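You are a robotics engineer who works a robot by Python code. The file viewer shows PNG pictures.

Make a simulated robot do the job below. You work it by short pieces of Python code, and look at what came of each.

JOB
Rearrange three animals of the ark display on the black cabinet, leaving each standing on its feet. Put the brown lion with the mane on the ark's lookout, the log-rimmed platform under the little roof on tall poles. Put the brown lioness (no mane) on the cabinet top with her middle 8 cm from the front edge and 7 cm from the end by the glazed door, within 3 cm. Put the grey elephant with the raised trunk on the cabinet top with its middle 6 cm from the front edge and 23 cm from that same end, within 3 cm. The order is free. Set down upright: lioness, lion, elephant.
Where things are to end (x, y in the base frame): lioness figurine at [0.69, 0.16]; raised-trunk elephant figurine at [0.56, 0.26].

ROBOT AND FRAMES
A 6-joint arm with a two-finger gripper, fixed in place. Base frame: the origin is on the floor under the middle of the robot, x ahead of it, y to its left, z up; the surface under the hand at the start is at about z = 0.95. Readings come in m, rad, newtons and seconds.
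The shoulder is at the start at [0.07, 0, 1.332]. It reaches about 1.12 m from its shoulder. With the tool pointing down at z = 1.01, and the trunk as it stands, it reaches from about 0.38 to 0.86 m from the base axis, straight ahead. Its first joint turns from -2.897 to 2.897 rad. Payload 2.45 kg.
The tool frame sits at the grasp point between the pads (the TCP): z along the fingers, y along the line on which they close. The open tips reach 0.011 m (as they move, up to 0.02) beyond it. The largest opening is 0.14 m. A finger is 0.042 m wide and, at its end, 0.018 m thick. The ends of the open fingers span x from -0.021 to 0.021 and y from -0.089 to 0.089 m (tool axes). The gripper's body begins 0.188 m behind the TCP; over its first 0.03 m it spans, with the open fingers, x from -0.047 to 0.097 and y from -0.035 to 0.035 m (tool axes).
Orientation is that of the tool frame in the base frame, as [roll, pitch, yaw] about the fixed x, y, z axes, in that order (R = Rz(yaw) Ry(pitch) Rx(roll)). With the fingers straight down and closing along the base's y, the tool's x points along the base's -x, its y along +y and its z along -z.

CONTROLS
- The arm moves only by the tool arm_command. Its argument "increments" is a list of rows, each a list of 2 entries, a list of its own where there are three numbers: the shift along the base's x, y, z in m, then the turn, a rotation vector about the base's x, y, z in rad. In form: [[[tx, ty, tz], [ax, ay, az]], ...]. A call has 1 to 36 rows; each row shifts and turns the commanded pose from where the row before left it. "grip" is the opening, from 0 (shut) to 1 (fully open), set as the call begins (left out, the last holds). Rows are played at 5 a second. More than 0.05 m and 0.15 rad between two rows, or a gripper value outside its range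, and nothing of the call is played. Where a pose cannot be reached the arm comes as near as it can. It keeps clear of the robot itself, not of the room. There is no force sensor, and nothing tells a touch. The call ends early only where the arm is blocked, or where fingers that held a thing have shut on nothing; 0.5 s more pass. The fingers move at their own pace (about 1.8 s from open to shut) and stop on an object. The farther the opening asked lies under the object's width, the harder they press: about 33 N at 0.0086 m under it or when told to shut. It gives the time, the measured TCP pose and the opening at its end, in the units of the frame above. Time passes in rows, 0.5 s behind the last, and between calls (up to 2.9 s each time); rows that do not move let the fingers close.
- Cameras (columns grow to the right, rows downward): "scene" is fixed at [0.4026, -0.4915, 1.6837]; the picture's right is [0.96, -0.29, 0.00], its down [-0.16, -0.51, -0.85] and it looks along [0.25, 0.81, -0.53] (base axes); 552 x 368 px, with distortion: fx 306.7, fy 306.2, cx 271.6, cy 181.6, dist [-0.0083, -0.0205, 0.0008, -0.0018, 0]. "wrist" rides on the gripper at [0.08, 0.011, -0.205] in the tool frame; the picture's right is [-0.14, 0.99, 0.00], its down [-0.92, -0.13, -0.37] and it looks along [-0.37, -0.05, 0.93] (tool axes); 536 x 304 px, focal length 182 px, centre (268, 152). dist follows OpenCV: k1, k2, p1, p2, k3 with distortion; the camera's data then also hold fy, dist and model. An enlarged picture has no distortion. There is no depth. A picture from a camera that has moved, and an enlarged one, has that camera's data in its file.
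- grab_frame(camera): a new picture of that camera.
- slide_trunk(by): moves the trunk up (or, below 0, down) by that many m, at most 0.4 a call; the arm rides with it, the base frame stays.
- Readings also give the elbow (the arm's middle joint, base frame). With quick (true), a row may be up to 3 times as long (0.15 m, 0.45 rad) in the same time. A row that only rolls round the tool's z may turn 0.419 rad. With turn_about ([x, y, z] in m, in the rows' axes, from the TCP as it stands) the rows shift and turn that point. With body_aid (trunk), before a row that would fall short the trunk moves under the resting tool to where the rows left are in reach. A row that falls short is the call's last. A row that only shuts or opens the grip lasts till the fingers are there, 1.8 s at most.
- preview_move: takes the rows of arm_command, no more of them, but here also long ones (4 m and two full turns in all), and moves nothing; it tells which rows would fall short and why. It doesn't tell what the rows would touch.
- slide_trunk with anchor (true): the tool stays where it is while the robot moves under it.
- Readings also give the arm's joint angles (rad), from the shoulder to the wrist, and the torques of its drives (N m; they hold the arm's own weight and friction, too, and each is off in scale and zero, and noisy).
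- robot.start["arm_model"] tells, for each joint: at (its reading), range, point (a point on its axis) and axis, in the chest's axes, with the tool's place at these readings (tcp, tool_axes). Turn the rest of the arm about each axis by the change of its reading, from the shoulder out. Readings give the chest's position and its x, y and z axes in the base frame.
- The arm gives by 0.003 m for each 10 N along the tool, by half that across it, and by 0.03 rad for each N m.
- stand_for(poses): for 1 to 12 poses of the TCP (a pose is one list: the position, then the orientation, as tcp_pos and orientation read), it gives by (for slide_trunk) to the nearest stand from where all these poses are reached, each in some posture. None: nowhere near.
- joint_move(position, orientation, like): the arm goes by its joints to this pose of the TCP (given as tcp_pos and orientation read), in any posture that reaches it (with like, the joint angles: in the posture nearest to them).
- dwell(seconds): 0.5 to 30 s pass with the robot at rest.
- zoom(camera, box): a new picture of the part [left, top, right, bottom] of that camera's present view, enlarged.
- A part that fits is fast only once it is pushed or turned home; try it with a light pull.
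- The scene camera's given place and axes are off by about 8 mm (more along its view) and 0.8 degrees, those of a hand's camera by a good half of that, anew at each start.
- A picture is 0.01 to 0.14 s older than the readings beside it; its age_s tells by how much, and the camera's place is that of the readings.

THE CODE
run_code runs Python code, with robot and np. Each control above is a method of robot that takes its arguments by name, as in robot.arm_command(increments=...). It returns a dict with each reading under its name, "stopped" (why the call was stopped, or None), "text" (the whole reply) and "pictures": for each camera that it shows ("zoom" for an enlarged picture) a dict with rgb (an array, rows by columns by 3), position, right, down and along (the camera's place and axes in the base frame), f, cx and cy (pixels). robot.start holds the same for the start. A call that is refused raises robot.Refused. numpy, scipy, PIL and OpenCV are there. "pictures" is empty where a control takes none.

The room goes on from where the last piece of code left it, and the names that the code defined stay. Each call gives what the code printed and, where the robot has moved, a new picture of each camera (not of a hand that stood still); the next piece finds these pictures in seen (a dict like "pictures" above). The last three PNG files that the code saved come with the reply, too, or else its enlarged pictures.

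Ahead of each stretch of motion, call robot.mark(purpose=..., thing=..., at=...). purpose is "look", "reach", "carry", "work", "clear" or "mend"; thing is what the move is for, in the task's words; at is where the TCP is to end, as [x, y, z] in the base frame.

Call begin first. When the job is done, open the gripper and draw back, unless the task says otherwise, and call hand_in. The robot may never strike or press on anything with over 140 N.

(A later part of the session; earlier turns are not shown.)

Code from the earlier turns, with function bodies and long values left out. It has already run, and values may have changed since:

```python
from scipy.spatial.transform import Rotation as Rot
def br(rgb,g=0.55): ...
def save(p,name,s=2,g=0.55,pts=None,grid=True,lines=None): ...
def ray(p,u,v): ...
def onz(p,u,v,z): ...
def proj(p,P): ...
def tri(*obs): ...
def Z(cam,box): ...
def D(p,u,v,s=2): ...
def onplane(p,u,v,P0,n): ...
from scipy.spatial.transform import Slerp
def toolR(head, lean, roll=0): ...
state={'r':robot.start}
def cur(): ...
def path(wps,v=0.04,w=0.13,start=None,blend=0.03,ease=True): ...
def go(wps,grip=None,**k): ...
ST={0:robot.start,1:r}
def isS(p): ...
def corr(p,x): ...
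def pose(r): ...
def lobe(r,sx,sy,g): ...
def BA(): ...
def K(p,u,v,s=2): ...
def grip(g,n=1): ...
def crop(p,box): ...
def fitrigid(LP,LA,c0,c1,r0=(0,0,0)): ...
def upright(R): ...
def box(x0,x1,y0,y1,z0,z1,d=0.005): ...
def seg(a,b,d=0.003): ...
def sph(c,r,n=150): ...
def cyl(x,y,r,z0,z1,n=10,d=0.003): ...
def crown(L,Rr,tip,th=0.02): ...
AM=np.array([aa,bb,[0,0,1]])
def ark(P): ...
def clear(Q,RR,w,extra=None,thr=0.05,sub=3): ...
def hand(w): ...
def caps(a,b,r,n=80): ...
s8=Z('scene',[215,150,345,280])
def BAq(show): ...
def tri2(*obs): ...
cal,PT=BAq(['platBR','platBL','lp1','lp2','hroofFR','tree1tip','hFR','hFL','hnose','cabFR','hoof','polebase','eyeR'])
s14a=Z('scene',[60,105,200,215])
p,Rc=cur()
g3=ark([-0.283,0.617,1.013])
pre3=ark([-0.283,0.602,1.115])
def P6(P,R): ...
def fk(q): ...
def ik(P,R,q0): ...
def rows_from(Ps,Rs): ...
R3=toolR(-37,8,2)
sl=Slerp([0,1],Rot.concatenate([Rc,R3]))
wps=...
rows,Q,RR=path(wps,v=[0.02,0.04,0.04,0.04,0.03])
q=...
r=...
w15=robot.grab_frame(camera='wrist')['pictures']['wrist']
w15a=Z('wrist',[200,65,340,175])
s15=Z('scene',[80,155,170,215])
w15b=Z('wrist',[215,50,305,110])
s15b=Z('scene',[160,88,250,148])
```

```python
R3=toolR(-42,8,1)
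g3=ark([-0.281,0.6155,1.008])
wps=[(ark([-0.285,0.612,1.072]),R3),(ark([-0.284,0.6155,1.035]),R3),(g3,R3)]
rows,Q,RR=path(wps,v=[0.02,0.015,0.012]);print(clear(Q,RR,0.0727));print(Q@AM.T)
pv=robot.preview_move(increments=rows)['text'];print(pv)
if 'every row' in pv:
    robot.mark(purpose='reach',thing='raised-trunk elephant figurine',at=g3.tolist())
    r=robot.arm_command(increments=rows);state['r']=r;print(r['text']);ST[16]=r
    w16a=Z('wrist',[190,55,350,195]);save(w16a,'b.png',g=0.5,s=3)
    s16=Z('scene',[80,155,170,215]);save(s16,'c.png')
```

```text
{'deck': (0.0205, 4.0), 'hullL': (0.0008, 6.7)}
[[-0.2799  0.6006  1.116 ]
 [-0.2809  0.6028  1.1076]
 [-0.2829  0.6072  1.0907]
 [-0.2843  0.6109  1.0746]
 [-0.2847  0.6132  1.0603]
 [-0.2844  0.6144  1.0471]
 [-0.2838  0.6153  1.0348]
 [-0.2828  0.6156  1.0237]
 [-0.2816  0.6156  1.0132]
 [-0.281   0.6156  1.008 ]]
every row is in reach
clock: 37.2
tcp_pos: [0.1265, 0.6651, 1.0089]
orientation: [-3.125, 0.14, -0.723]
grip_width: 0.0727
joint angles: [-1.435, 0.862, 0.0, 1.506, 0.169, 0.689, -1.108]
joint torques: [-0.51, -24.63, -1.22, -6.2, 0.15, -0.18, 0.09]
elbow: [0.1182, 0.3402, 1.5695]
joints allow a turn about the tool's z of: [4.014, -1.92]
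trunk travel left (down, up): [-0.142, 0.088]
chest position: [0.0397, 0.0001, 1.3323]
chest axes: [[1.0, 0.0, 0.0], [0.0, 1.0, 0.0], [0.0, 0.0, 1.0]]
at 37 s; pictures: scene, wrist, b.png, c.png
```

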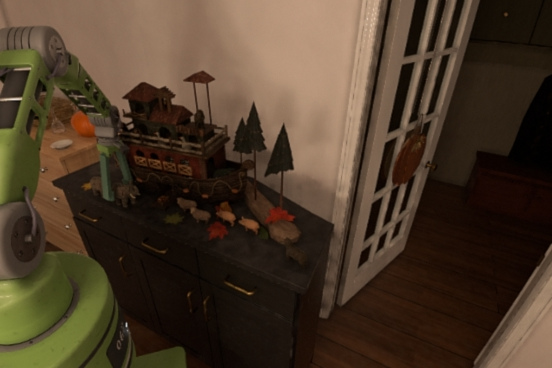

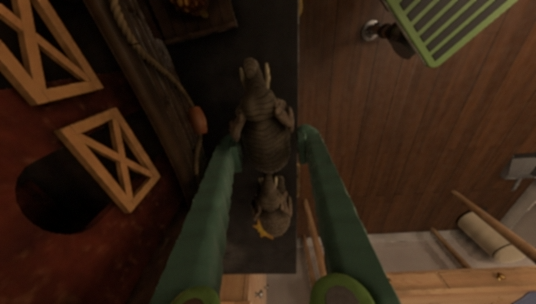

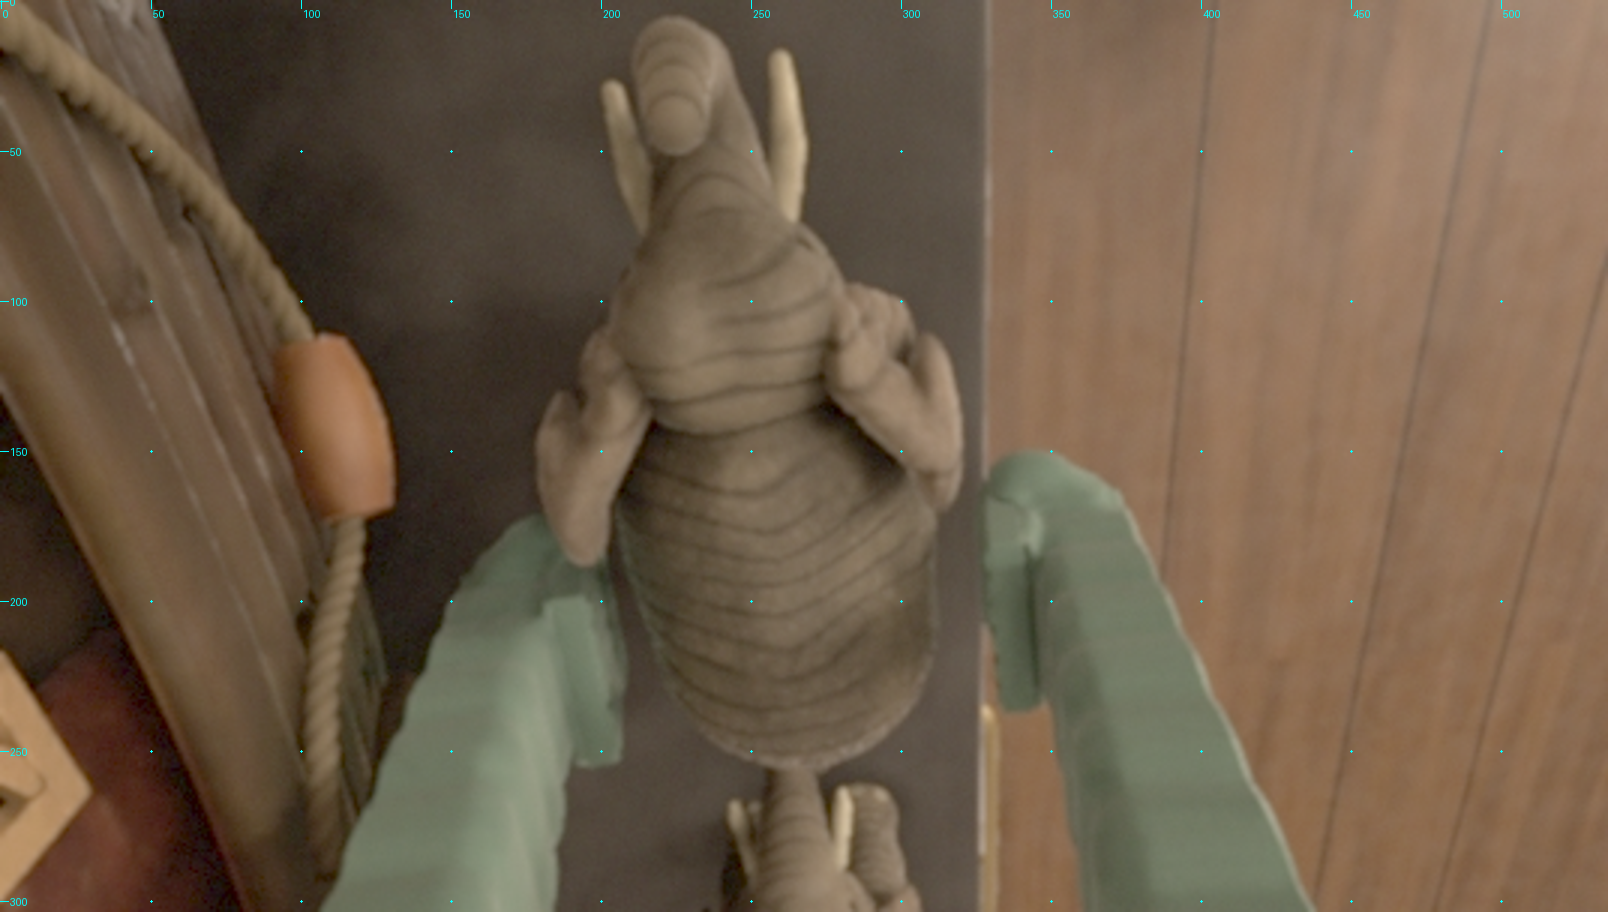

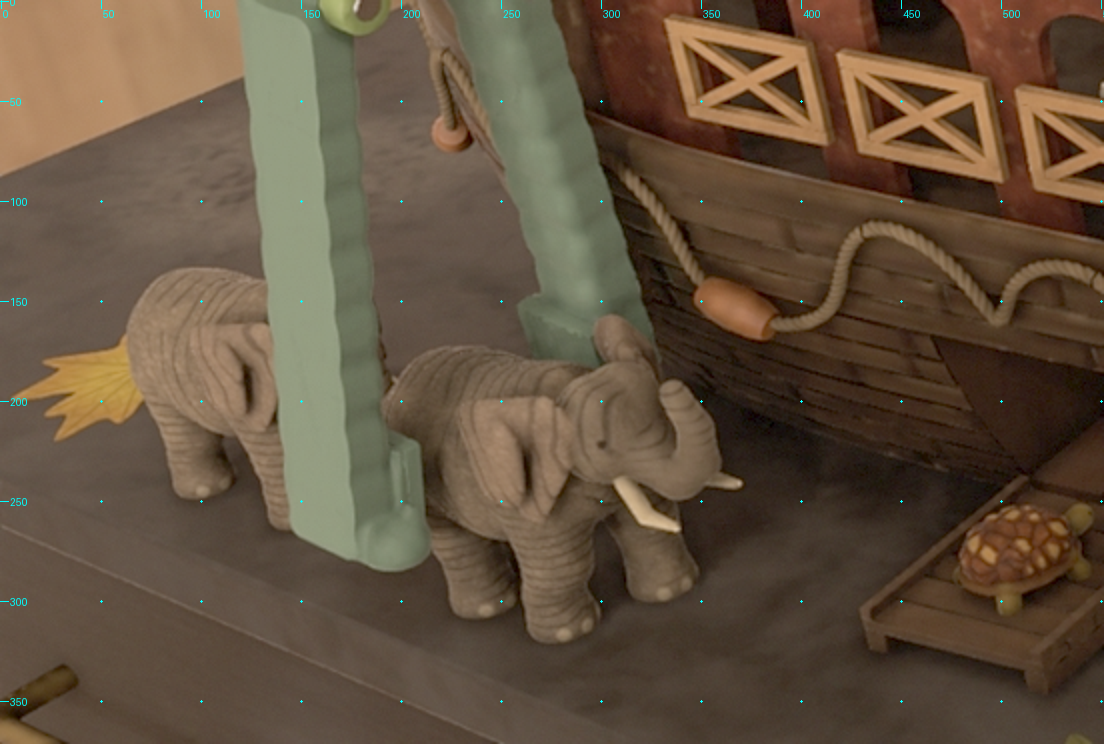

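```python
d=ark([0.002,0.003,-0.001])
robot.mark(purpose='reach',thing='raised-trunk elephant figurine',at=(cur()[0]+d).tolist())
Z0=[[0,0,0],[0,0,0]]
r=robot.arm_command(increments=[[(d*.4).tolist(),[0,0,0]],[(d*.6).tolist(),[0,0,0]],Z0,Z0],grip=0.35);state['r']=r;print(r['text']);ST[17]=r
w17a=Z('wrist',[190,55,350,195]);save(w17a,'b.png',g=0.5,s=3)
s17=Z('scene',[80,155,170,215]);save(s17,'c.png')
```

```text
clock: 38.6
tcp_pos: [0.1305, 0.6683, 1.0075]
orientation: [-3.131, 0.14, -0.726]
grip_width: 0.0572
joint angles: [-1.429, 0.871, 0.0, 1.494, 0.171, 0.696, -1.114]
joint torques: [0.12, -25.36, -1.19, -6.1, 0.26, -0.38, -0.18]
elbow: [0.1191, 0.3409, 1.571]
joints allow a turn about the tool's z of: [4.014, -1.92]
trunk travel left (down, up): [-0.142, 0.088]
chest position: [0.0397, 0.0001, 1.3323]
chest axes: [[1.0, 0.0, 0.0], [0.0, 1.0, 0.0], [0.0, 0.0, 1.0]]
at 39 s; pictures: scene, wrist, b.png, c.png
```

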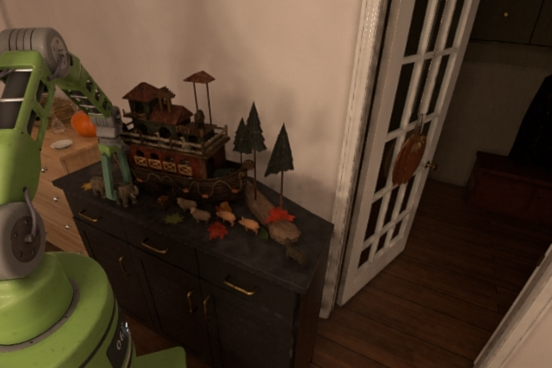

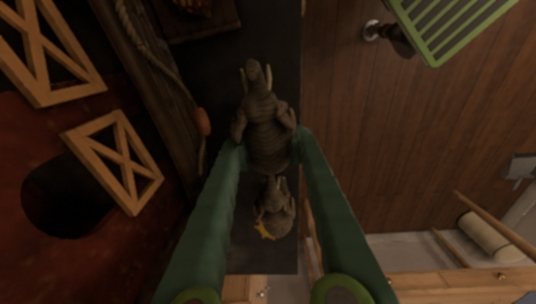

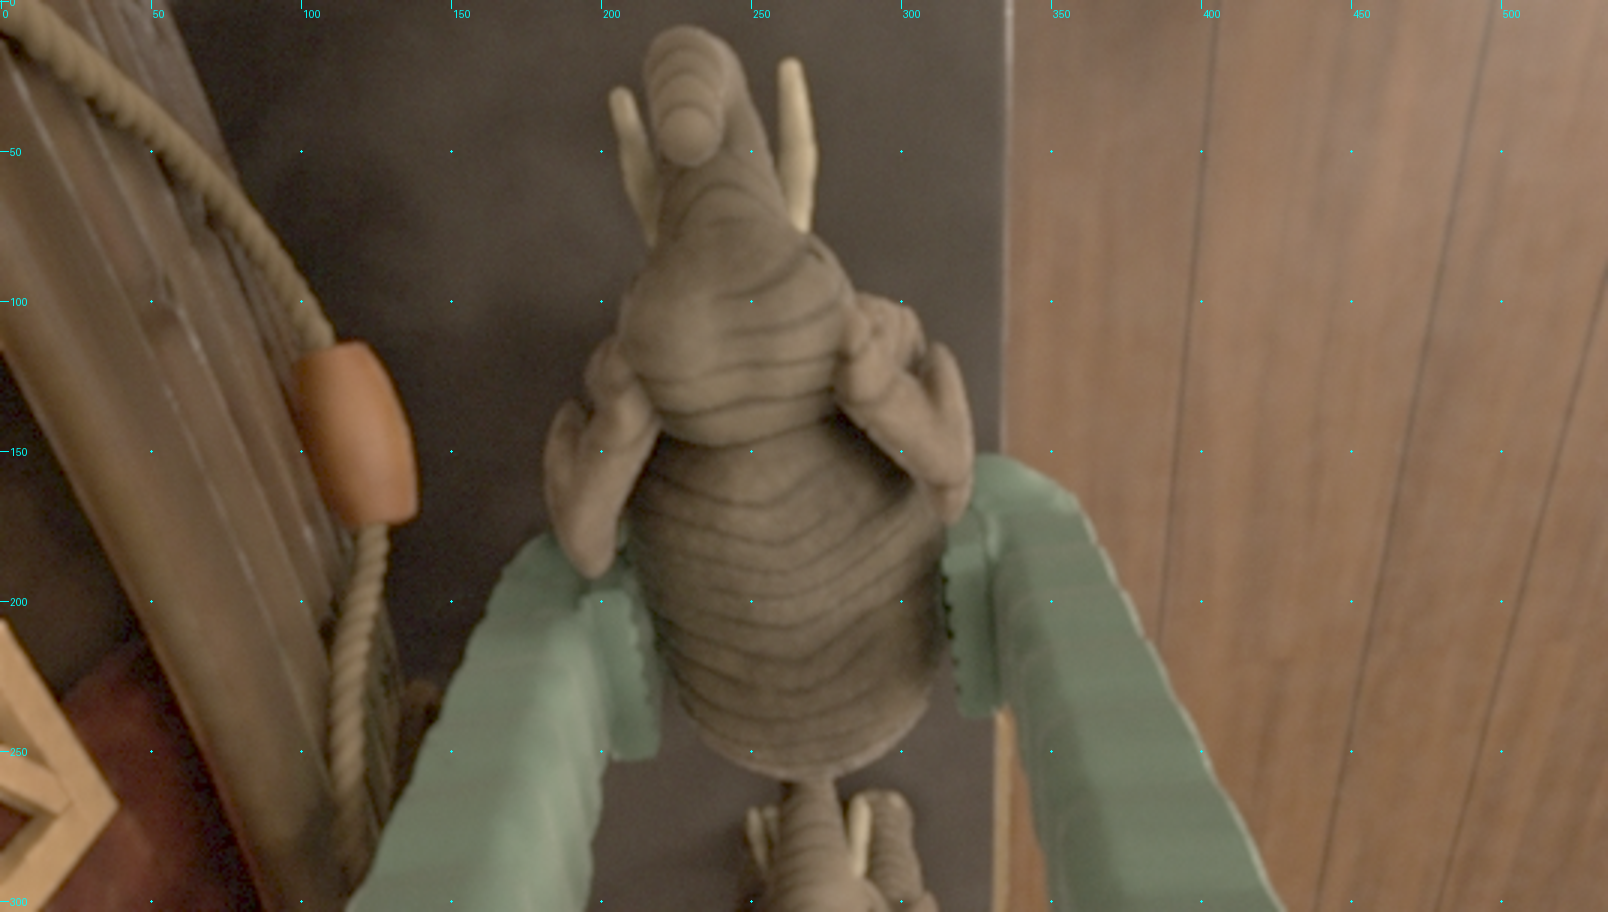

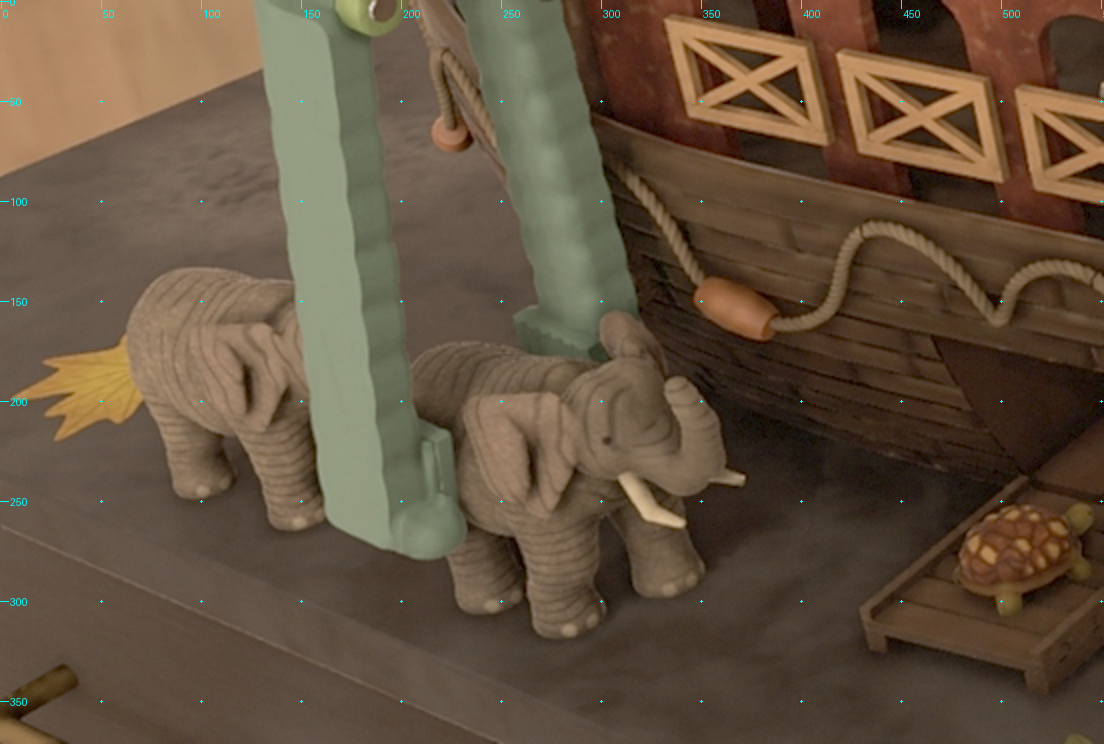

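```python
p17,R17=cur()
hd=np.radians(-42);fw=np.array([np.cos(hd),np.sin(hd),0])
mid=ark([-0.257,0.6155,0])-p17;mid[2]=0
dR=Rot.from_euler('z',-3,degrees=True);R3p=dR*R17
t3=np.array([0.5575,0.2555,p17[2]])-dR.apply(mid);print(mid,t3)
robot.mark(purpose='carry',thing='raised-trunk elephant figurine',at=t3.tolist())
r=go([(p17+ark([0.012,-0.01,0.04]),R17)],v=0.018);ST[18]=r
w18a=Z('wrist',[190,55,350,195]);save(w18a,'b.png',g=0.5,s=3)
s18=Z('scene',[80,155,170,215]);save(s18,'c.png')
```

```text
[ 0.0179 -0.018   0.    ] [0.5406 0.2744 1.0075]
4 rows clock: 39.9
tcp_pos: [0.134, 0.6511, 1.0462]
orientation: [-3.124, 0.134, -0.725]
grip_width: 0.0572
joint angles: [-1.422, 0.78, 0.0, 1.555, 0.161, 0.724, -1.108]
joint torques: [-0.39, -25.65, -1.09, -7.56, 0.01, -0.13, 0.0]
elbow: [0.1203, 0.3178, 1.6]
joints allow a turn about the tool's z of: [4.014, -1.92]
trunk travel left (down, up): [-0.142, 0.088]
chest position: [0.0396, 0.0002, 1.3323]
chest axes: [[1.0, 0.0, 0.0001], [0.0, 1.0, -0.0001], [-0.0001, 0.0001, 1.0]]
at 40 s; pictures: scene, wrist, b.png, c.png
```

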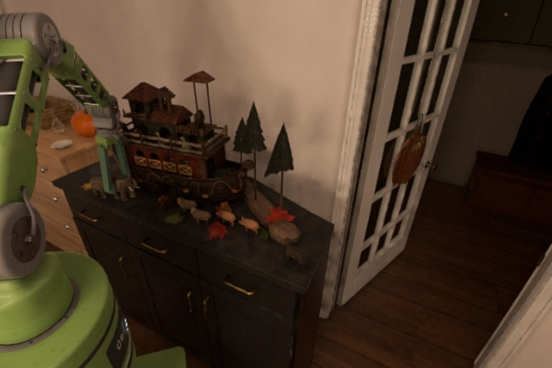

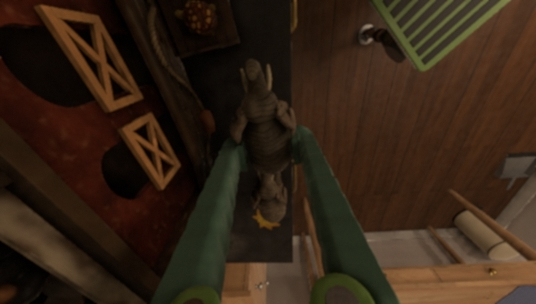

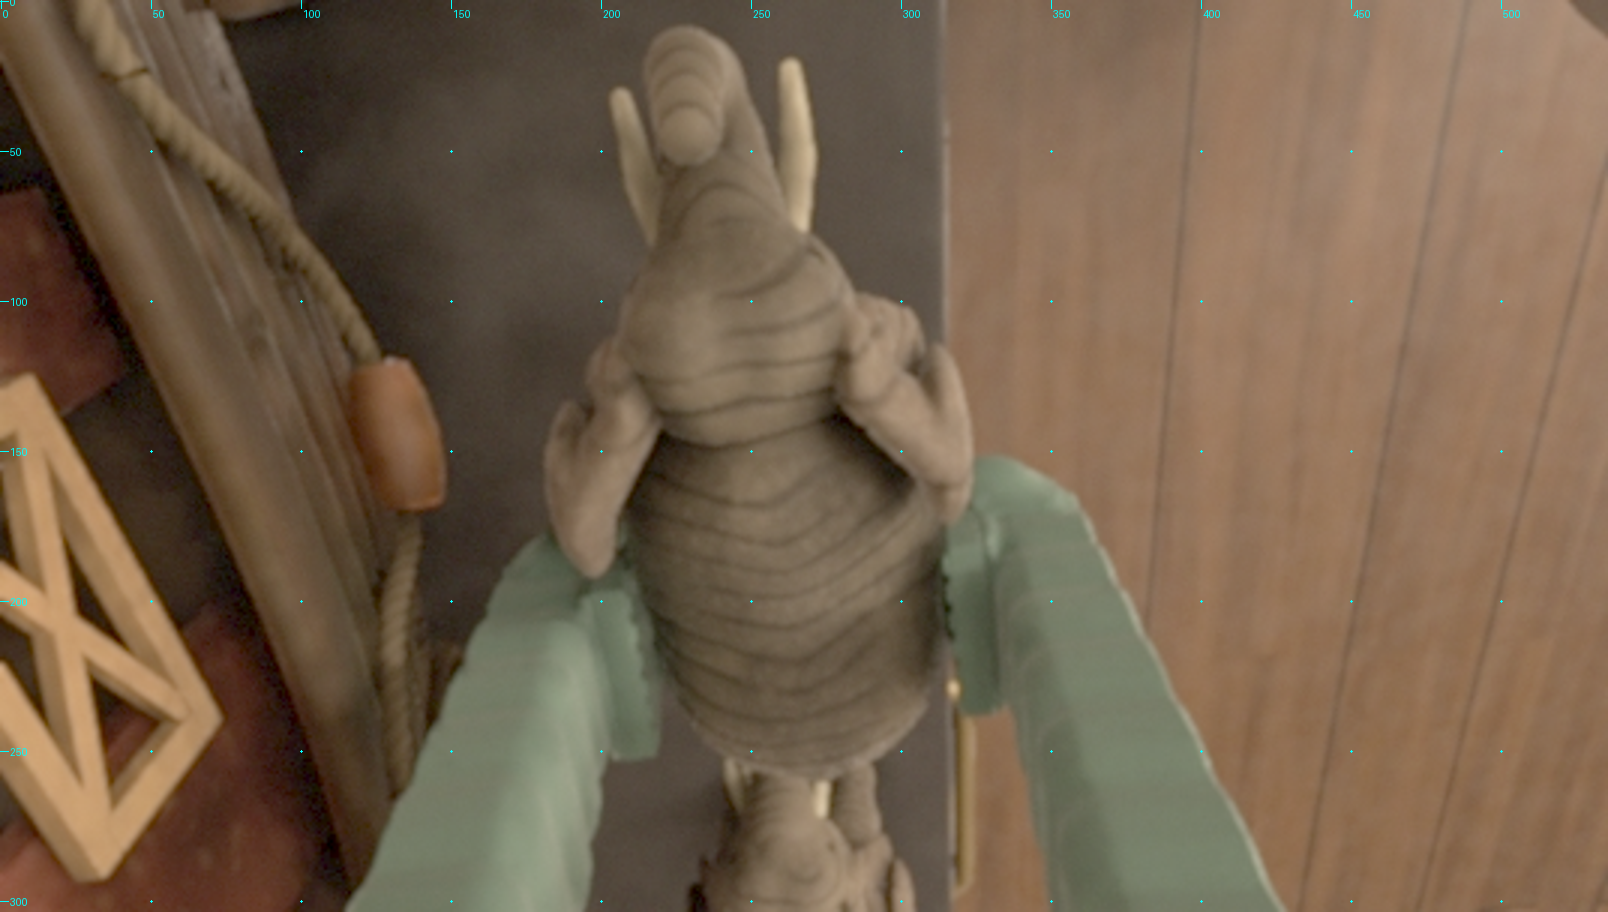

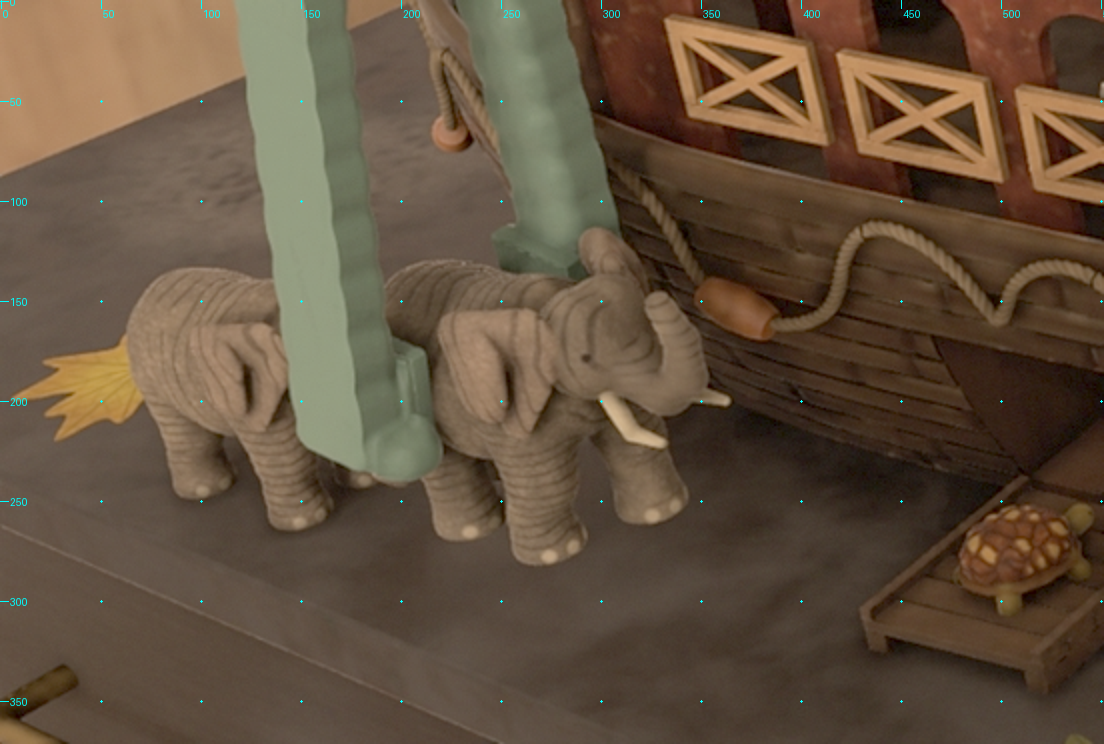

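```python
lf=np.array([onz(*K(s8,*uv),0.955) for uv in[(255,480),(218,511),(148,514),(132,460),(200,410)]]);print(lf,np.linalg.norm(lf[:,:2]-t3[:2],axis=1))
wps=[(ark([-0.225,0.59,1.095]),R17),([t3[0]-0.012,t3[1]+0.012,1.085],R3p),([t3[0],t3[1],1.022],R3p)]
rows,Q,RR=path(wps,v=[0.025,0.04,0.022]);print(clear(Q,RR,0.0572))
pv=robot.preview_move(increments=rows)['text'];print(pv)
if 'every row' in pv and np.linalg.norm(lf[:,:2]-t3[:2],axis=1).min()>0.045:
    robot.mark(purpose='carry',thing='raised-trunk elephant figurine',at=t3.tolist())
    r=robot.arm_command(increments=rows);state['r']=r;print(r['text']);ST[19]=r
    w19a=Z('wrist',[190,55,350,195]);save(w19a,'b.png',g=0.5,s=3)
    s19=Z('scene',[190,195,330,295]);save(s19,'c.png')
```

```text
[[0.506  0.3455 0.955 ]
 [0.4797 0.3239 0.955 ]
 [0.4388 0.3331 0.955 ]
 [0.4354 0.3855 0.955 ]
 [0.4836 0.423  0.955 ]] [0.079  0.0785 0.1175 0.153  0.1592]
{'deck': (0.0297, 0.0), 'hullL': (0.0144, 0.0)}
every row is in reach
clock: 44.1
tcp_pos: [0.5415, 0.2783, 1.0225]
orientation: [-3.134, 0.144, -0.778]
grip_width: 0.0572
joint angles: [-0.452, 0.7, 0.0, 1.808, 0.218, 0.686, -2.086]
joint torques: [-0.43, -23.13, -1.07, -6.35, 0.05, 0.2, 0.03]
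elbow: [0.3397, 0.1321, 1.6249]
joints allow a turn about the tool's z of: [5.061, -0.873]
trunk travel left (down, up): [-0.142, 0.088]
chest position: [0.0398, 0.0001, 1.3323]
chest axes: [[1.0, 0.0, -0.0001], [0.0, 1.0, 0.0], [0.0001, 0.0, 1.0]]
at 44 s; pictures: scene, wrist, b.png, c.png
```

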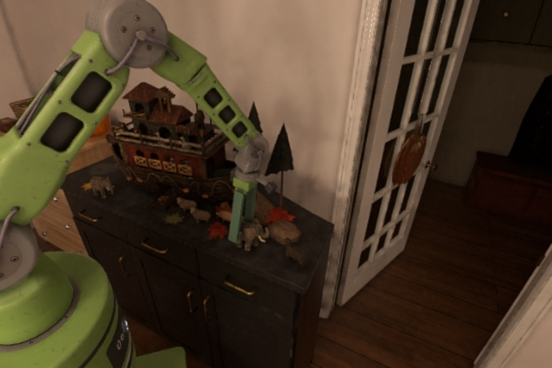

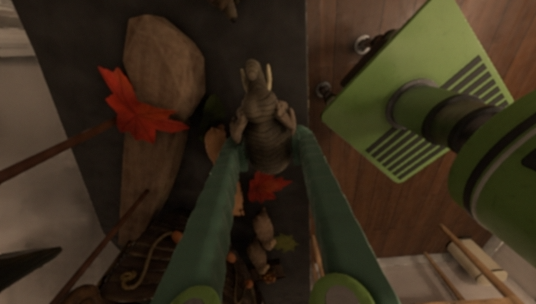

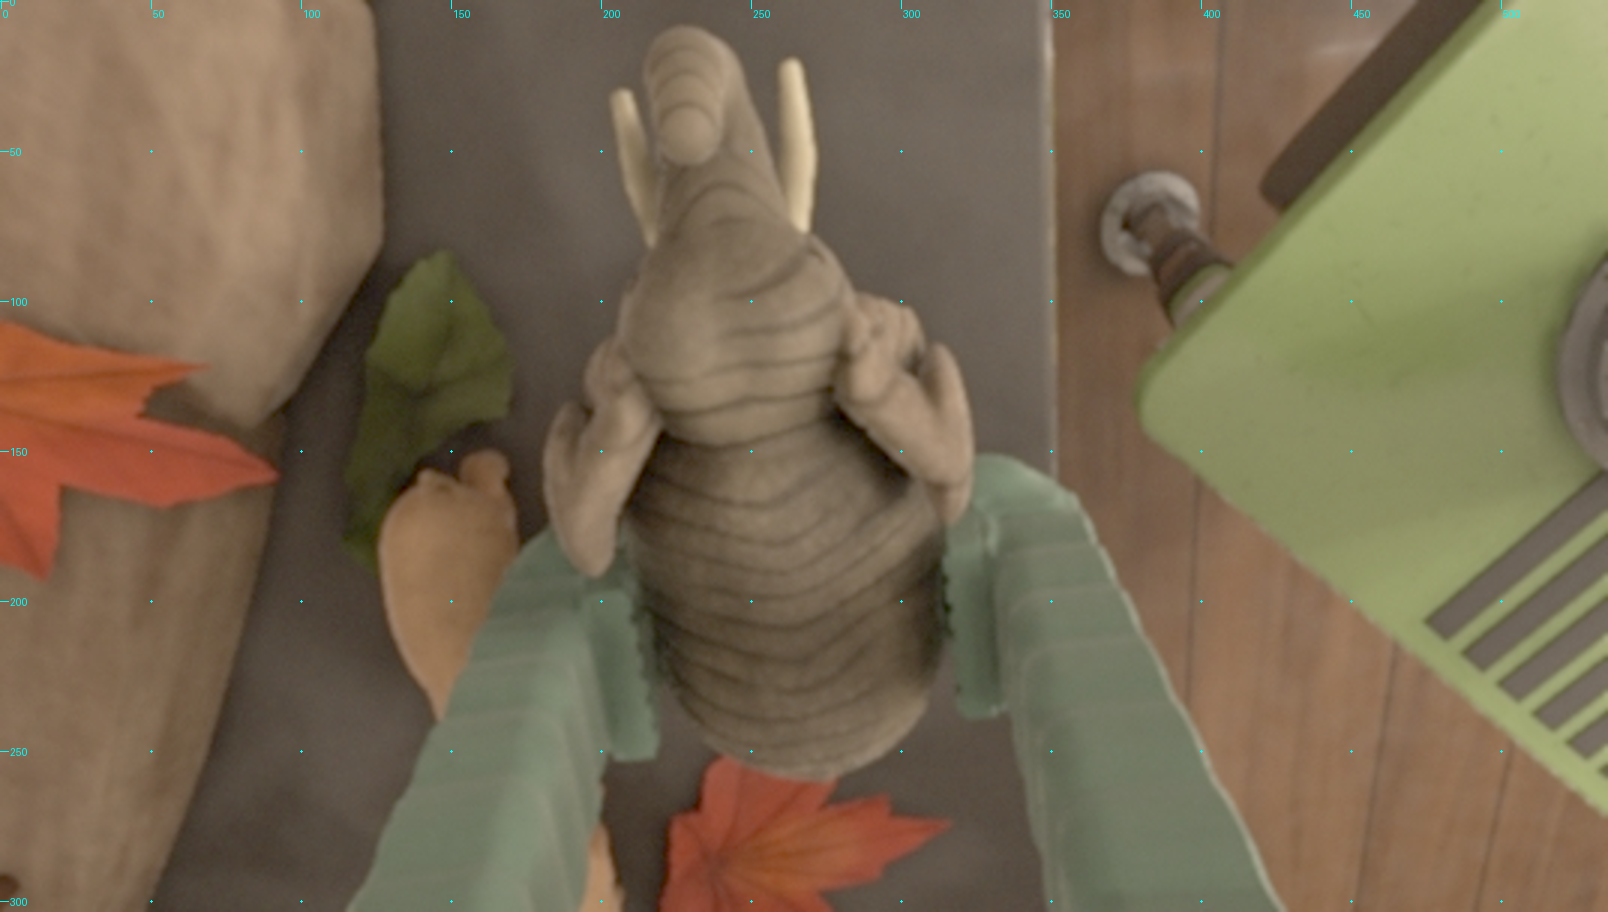

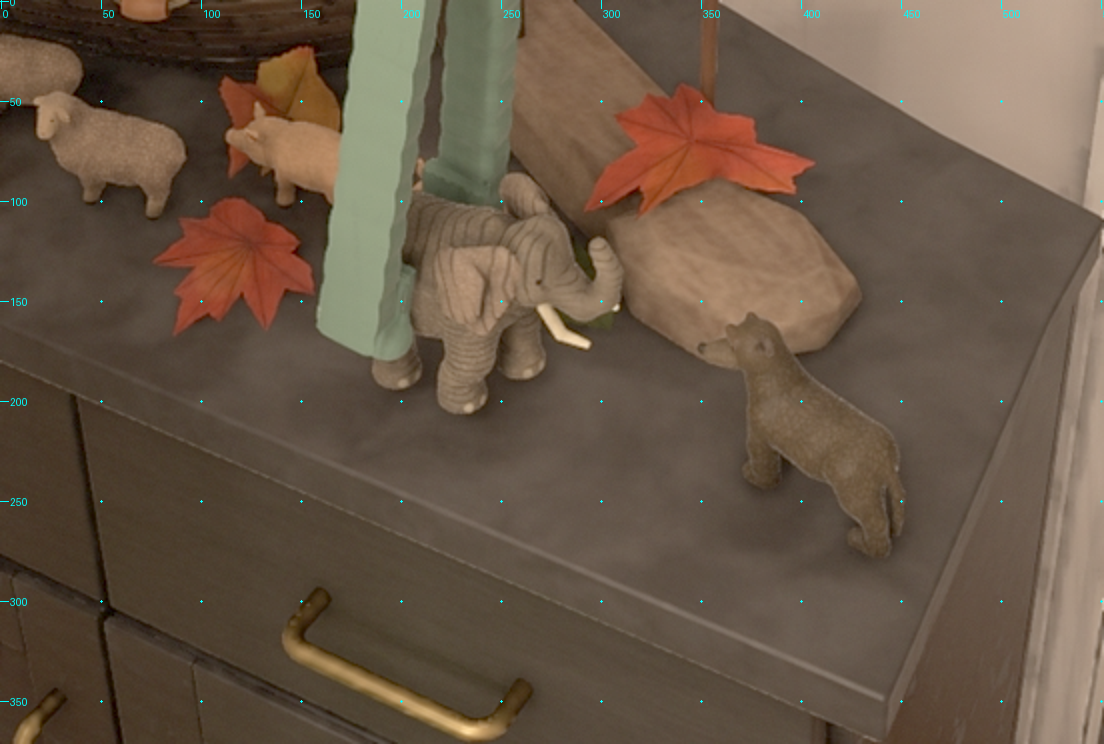

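```python
robot.mark(purpose='carry',thing='raised-trunk elephant figurine',at=[0.5395,0.2745,1.0065])
r=robot.arm_command(increments=[[[-0.0013,-0.0025,-0.006],[0,0,0]],[[-0.0007,-0.0013,-0.0065],[0,0,0]],[[0,0,-0.0035],[0,0,0]]]);state['r']=r;print(r['tcp_pos'],r['orientation'],r['joint torques'])
if r['tcp_pos'][2]<1.009:
    robot.mark(purpose='clear',thing='raised-trunk elephant figurine',at=[0.51,0.265,1.15])
    r=grip(0.525);ST[20]=r
w20a=Z('wrist',[190,55,350,195]);save(w20a,'b.png',g=0.5,s=3)
s20=Z('scene',[190,195,330,295]);save(s20,'c.png')
```

```text
[0.5405, 0.2727, 1.0068] [-3.129, 0.14, -0.777] [-0.96, -21.81, -1.16, -5.08, 0.28, 0.28, -0.16]
clock: 45.8
tcp_pos: [0.5391, 0.2733, 1.0045]
orientation: [-3.129, 0.14, -0.777]
grip_width: 0.0733
joint angles: [-0.445, 0.723, 0.0, 1.826, 0.23, 0.642, -2.105]
joint torques: [0.1, -21.75, -1.05, -4.83, 0.07, 0.09, 0.01]
elbow: [0.3461, 0.1308, 1.6187]
joints allow a turn about the tool's z of: [5.061, -0.873]
trunk travel left (down, up): [-0.142, 0.088]
chest position: [0.0398, 0.0001, 1.3323]
chest axes: [[1.0, 0.0, -0.0001], [0.0, 1.0, 0.0], [0.0001, 0.0, 1.0]]
at 46 s; pictures: scene, wrist, b.png, c.png
```

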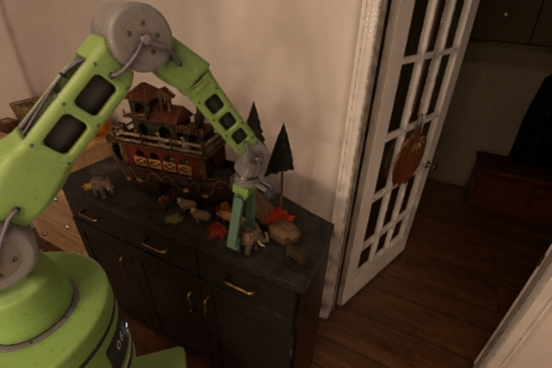

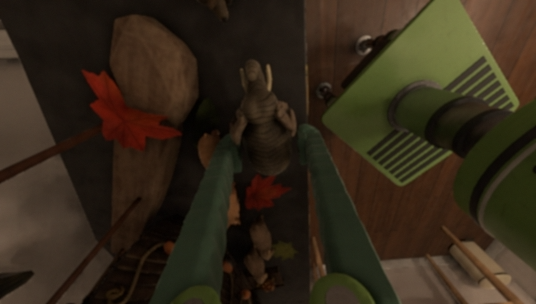

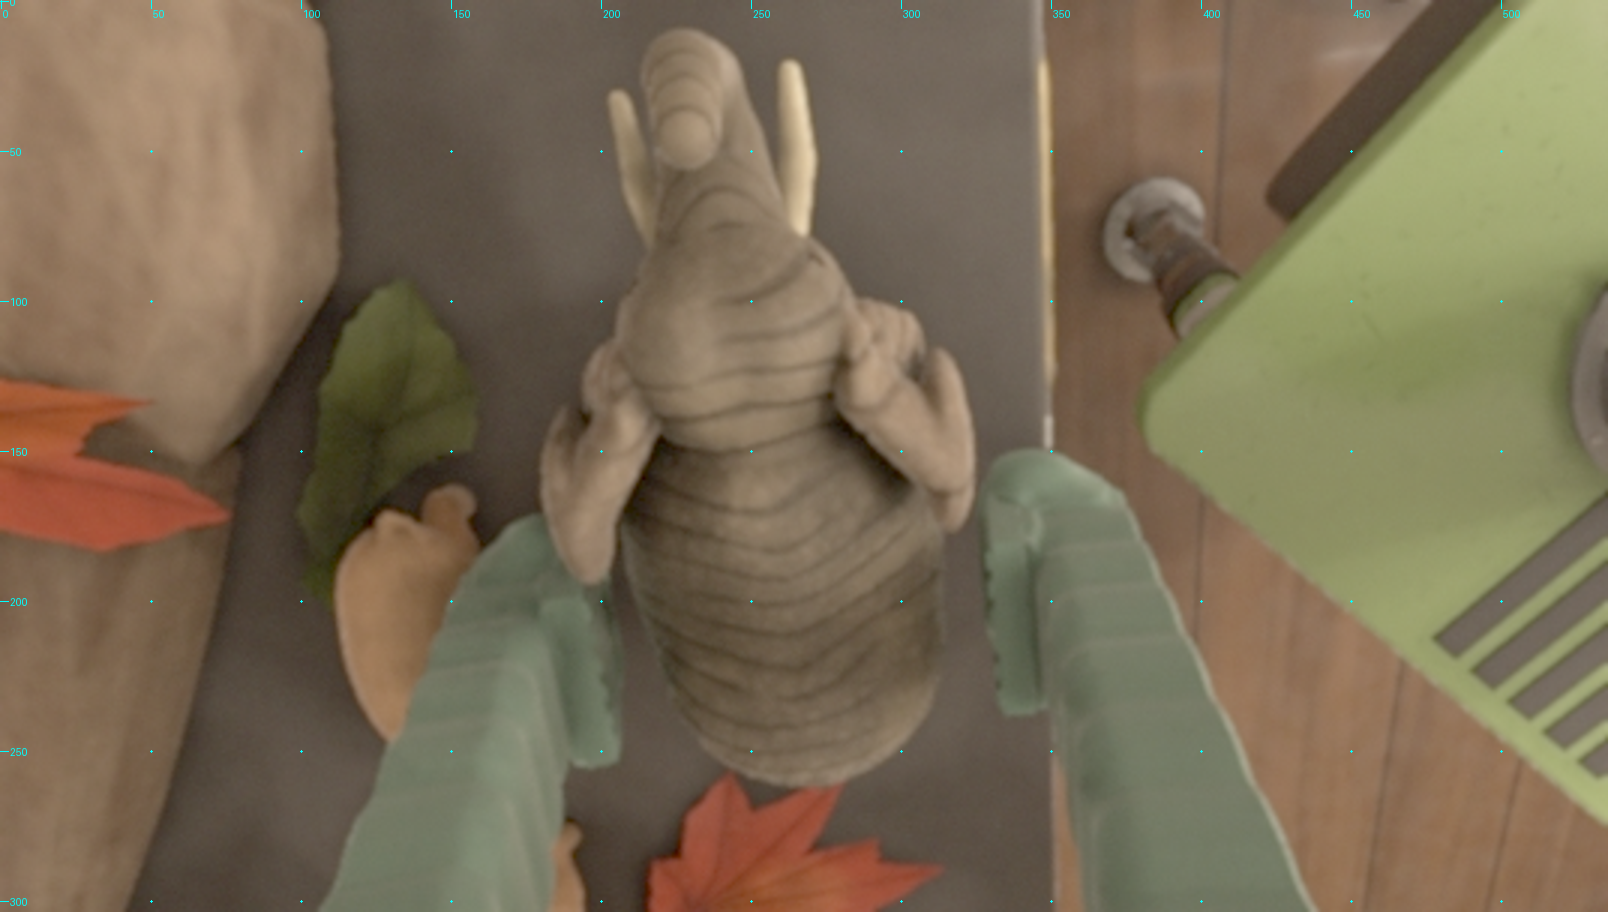

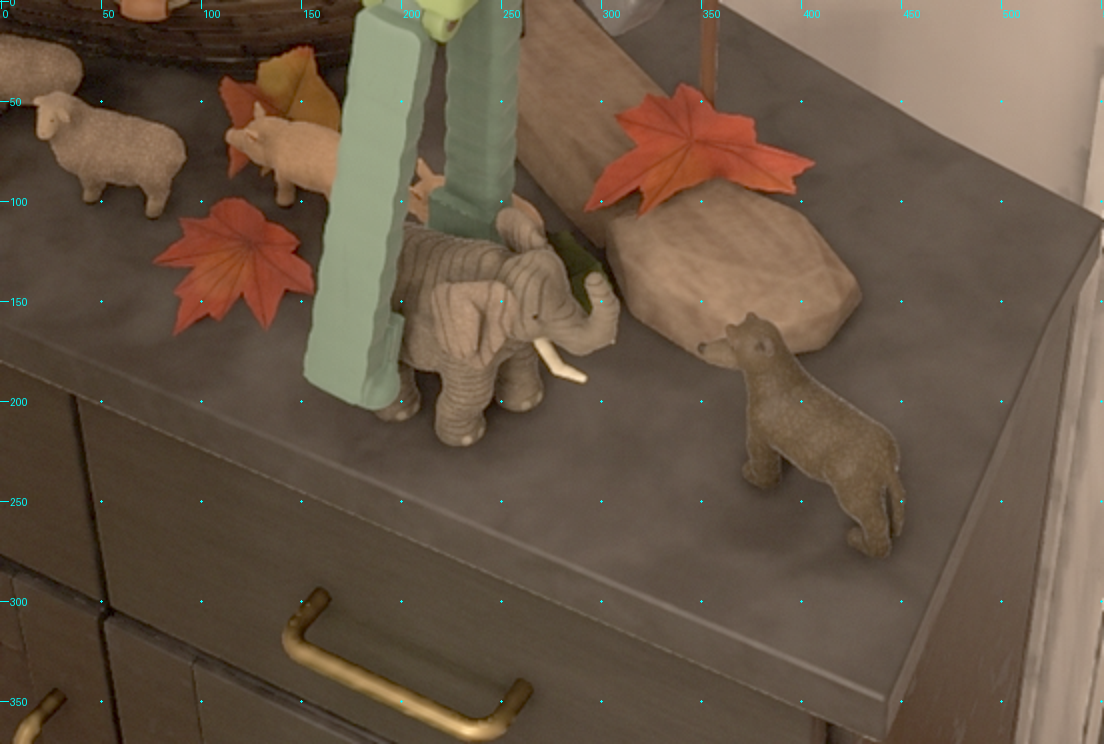

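```python
p,Rc=cur()
wps=[(p+[-0.007,0.007,0.08],Rc),([0.51,0.24,1.21],Rc)]
rows,Q,RR=path(wps,v=[0.022,0.04]);print(clear(Q,RR,0.0733))
robot.mark(purpose='clear',thing='raised-trunk elephant figurine',at=[0.51,0.24,1.21])
r=robot.arm_command(increments=rows[:4]);state['r']=r;print(r['stopped'],r['tcp_pos'])
if r['stopped'] is None:
    r=robot.arm_command(increments=rows[4:],grip=1.0);state['r']=r;print(r['text'])
w21=Z('wrist',[170,0,330,150]);save(w21,'a.png',g=0.5,s=3)
s21=Z('scene',[190,195,330,295]);save(s21,'b.png')
s21b=Z('scene',[40,50,340,300]);save(s21b,'c.png',s=2.5)
```

```text
{}
None [0.531, 0.2794, 1.0723]
clock: 48.7
tcp_pos: [0.5102, 0.2389, 1.2096]
orientation: [-3.137, 0.141, -0.78]
grip_width: 0.1393
joint angles: [-0.41, 0.337, 0.0, 1.838, 0.157, 1.019, -2.037]
joint torques: [-0.71, -16.3, -1.1, -7.3, -0.01, 0.24, 0.06]
elbow: [0.2317, 0.0695, 1.7103]
joints allow a turn about the tool's z of: [5.061, -0.873]
trunk travel left (down, up): [-0.142, 0.088]
chest position: [0.0398, 0.0002, 1.3323]
chest axes: [[1.0, 0.0, -0.0001], [0.0, 1.0, -0.0001], [0.0001, 0.0001, 1.0]]
at 49 s; pictures: scene, wrist, a.png, b.png, c.png
```

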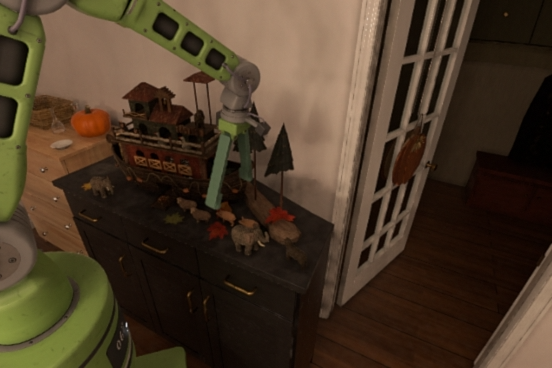

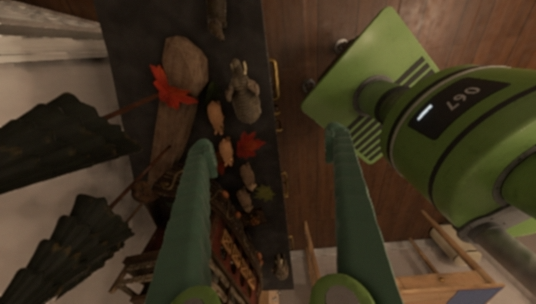

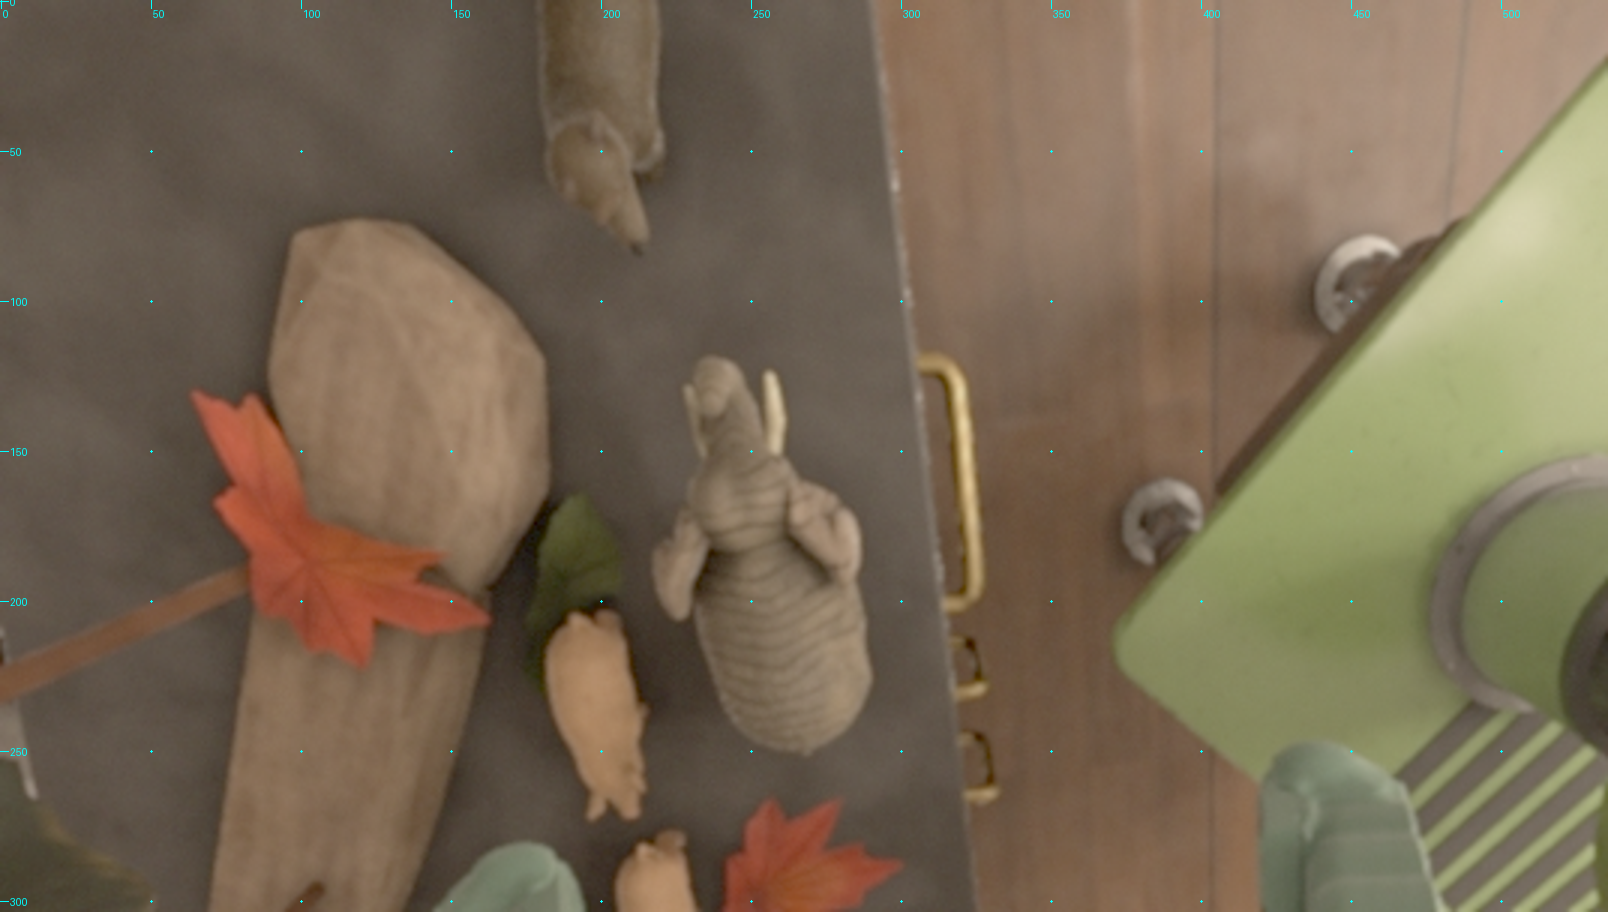

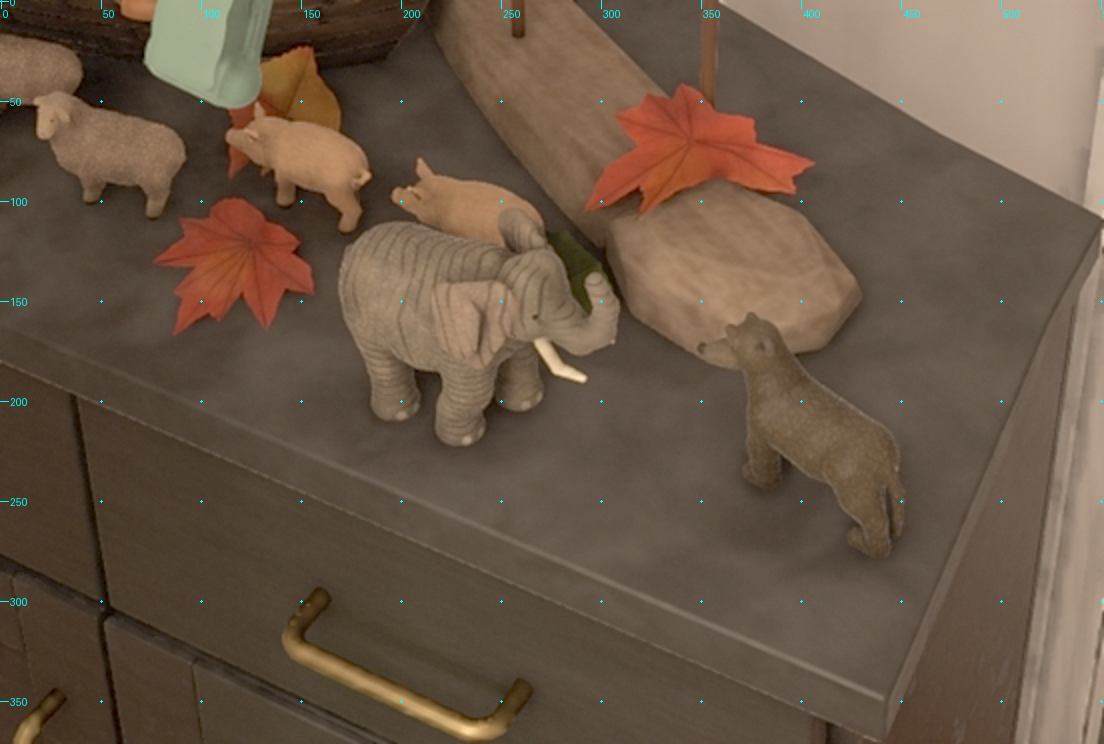

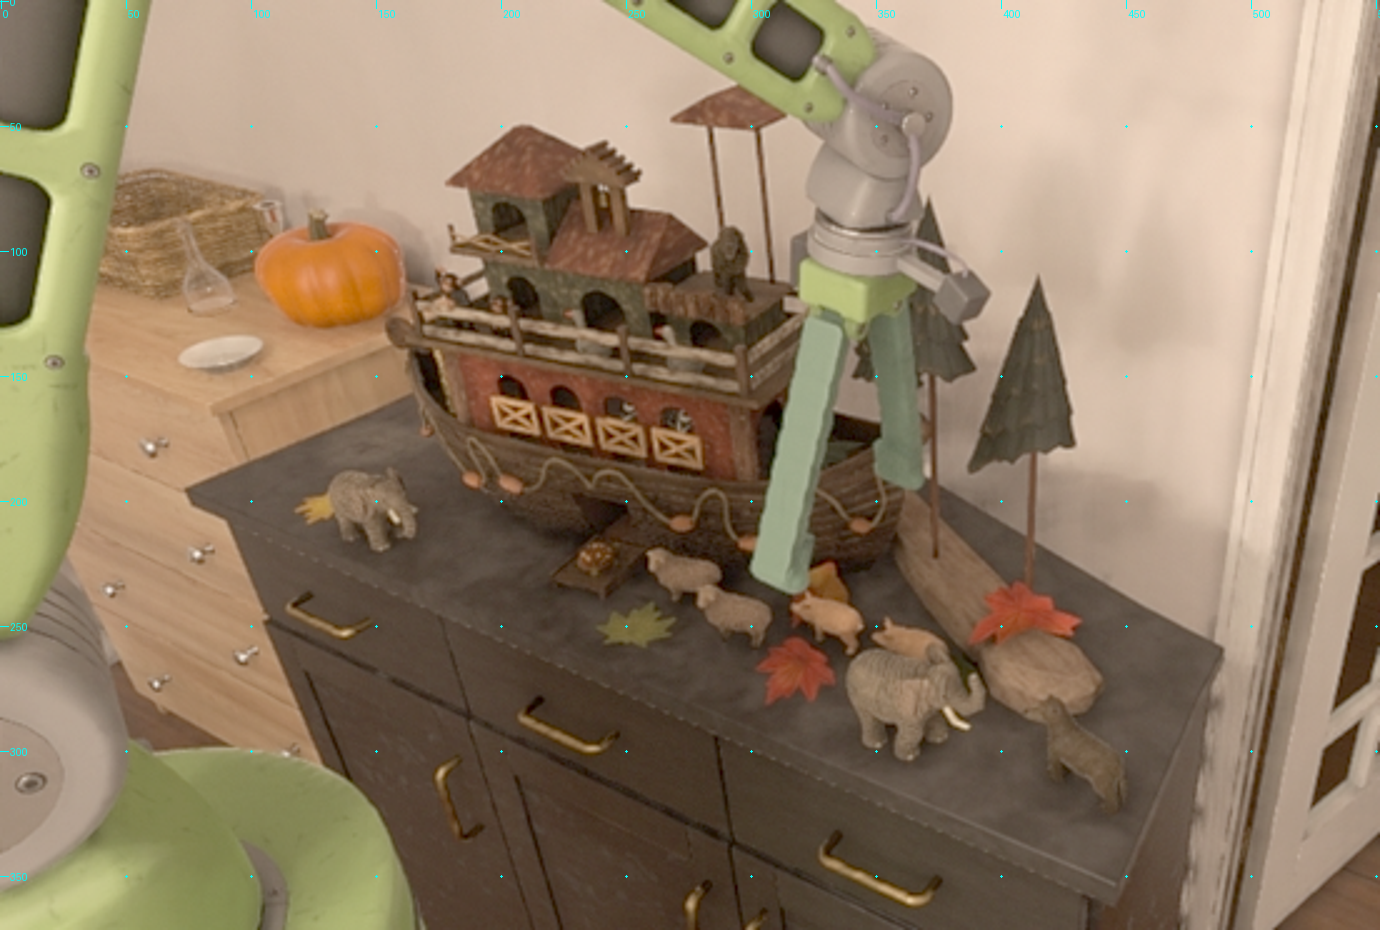

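```python
FR=PT['cabFR'][:2];FL=onz(*K(s14a,26,513),0.949)[:2];dd=(FL-FR)/np.linalg.norm(FL-FR);nn=np.array([dd[1],-dd[0]])
nose=tri(K(s21,702,348),K(w21,637,247,3))[0];tail=onz(*K(s21,898,530),0.963)
tk=onz(*K(w21,712,357,3),1.025);rp=onz(*K(w21,803,753,3),1.01)
for n_,m in(('lioness',(nose+tail)[:2]/2),('elephant',(tk+rp)[:2]/2)): print(n_,m,'from front',(m-FR)@nn,'from end',(m-FR)@dd)
print('pig ear now',tri(K(s21,420,160),K(w21,592,818,3))[0],'before',PT['pig2earR'])
```

```text
lioness [0.6803 0.1576] from front 0.07510848440736442 from end 0.07380155302792751
elephant [0.565  0.2525] from front 0.0605065857264645 from end 0.22239317228010902
pig ear now [0.566 0.382 0.992] before [0.5665 0.3797 0.994 ]
at 49 s; pictures: none, as the robot has not moved
```

Request:
hand_in()

```text
Handed in.
```

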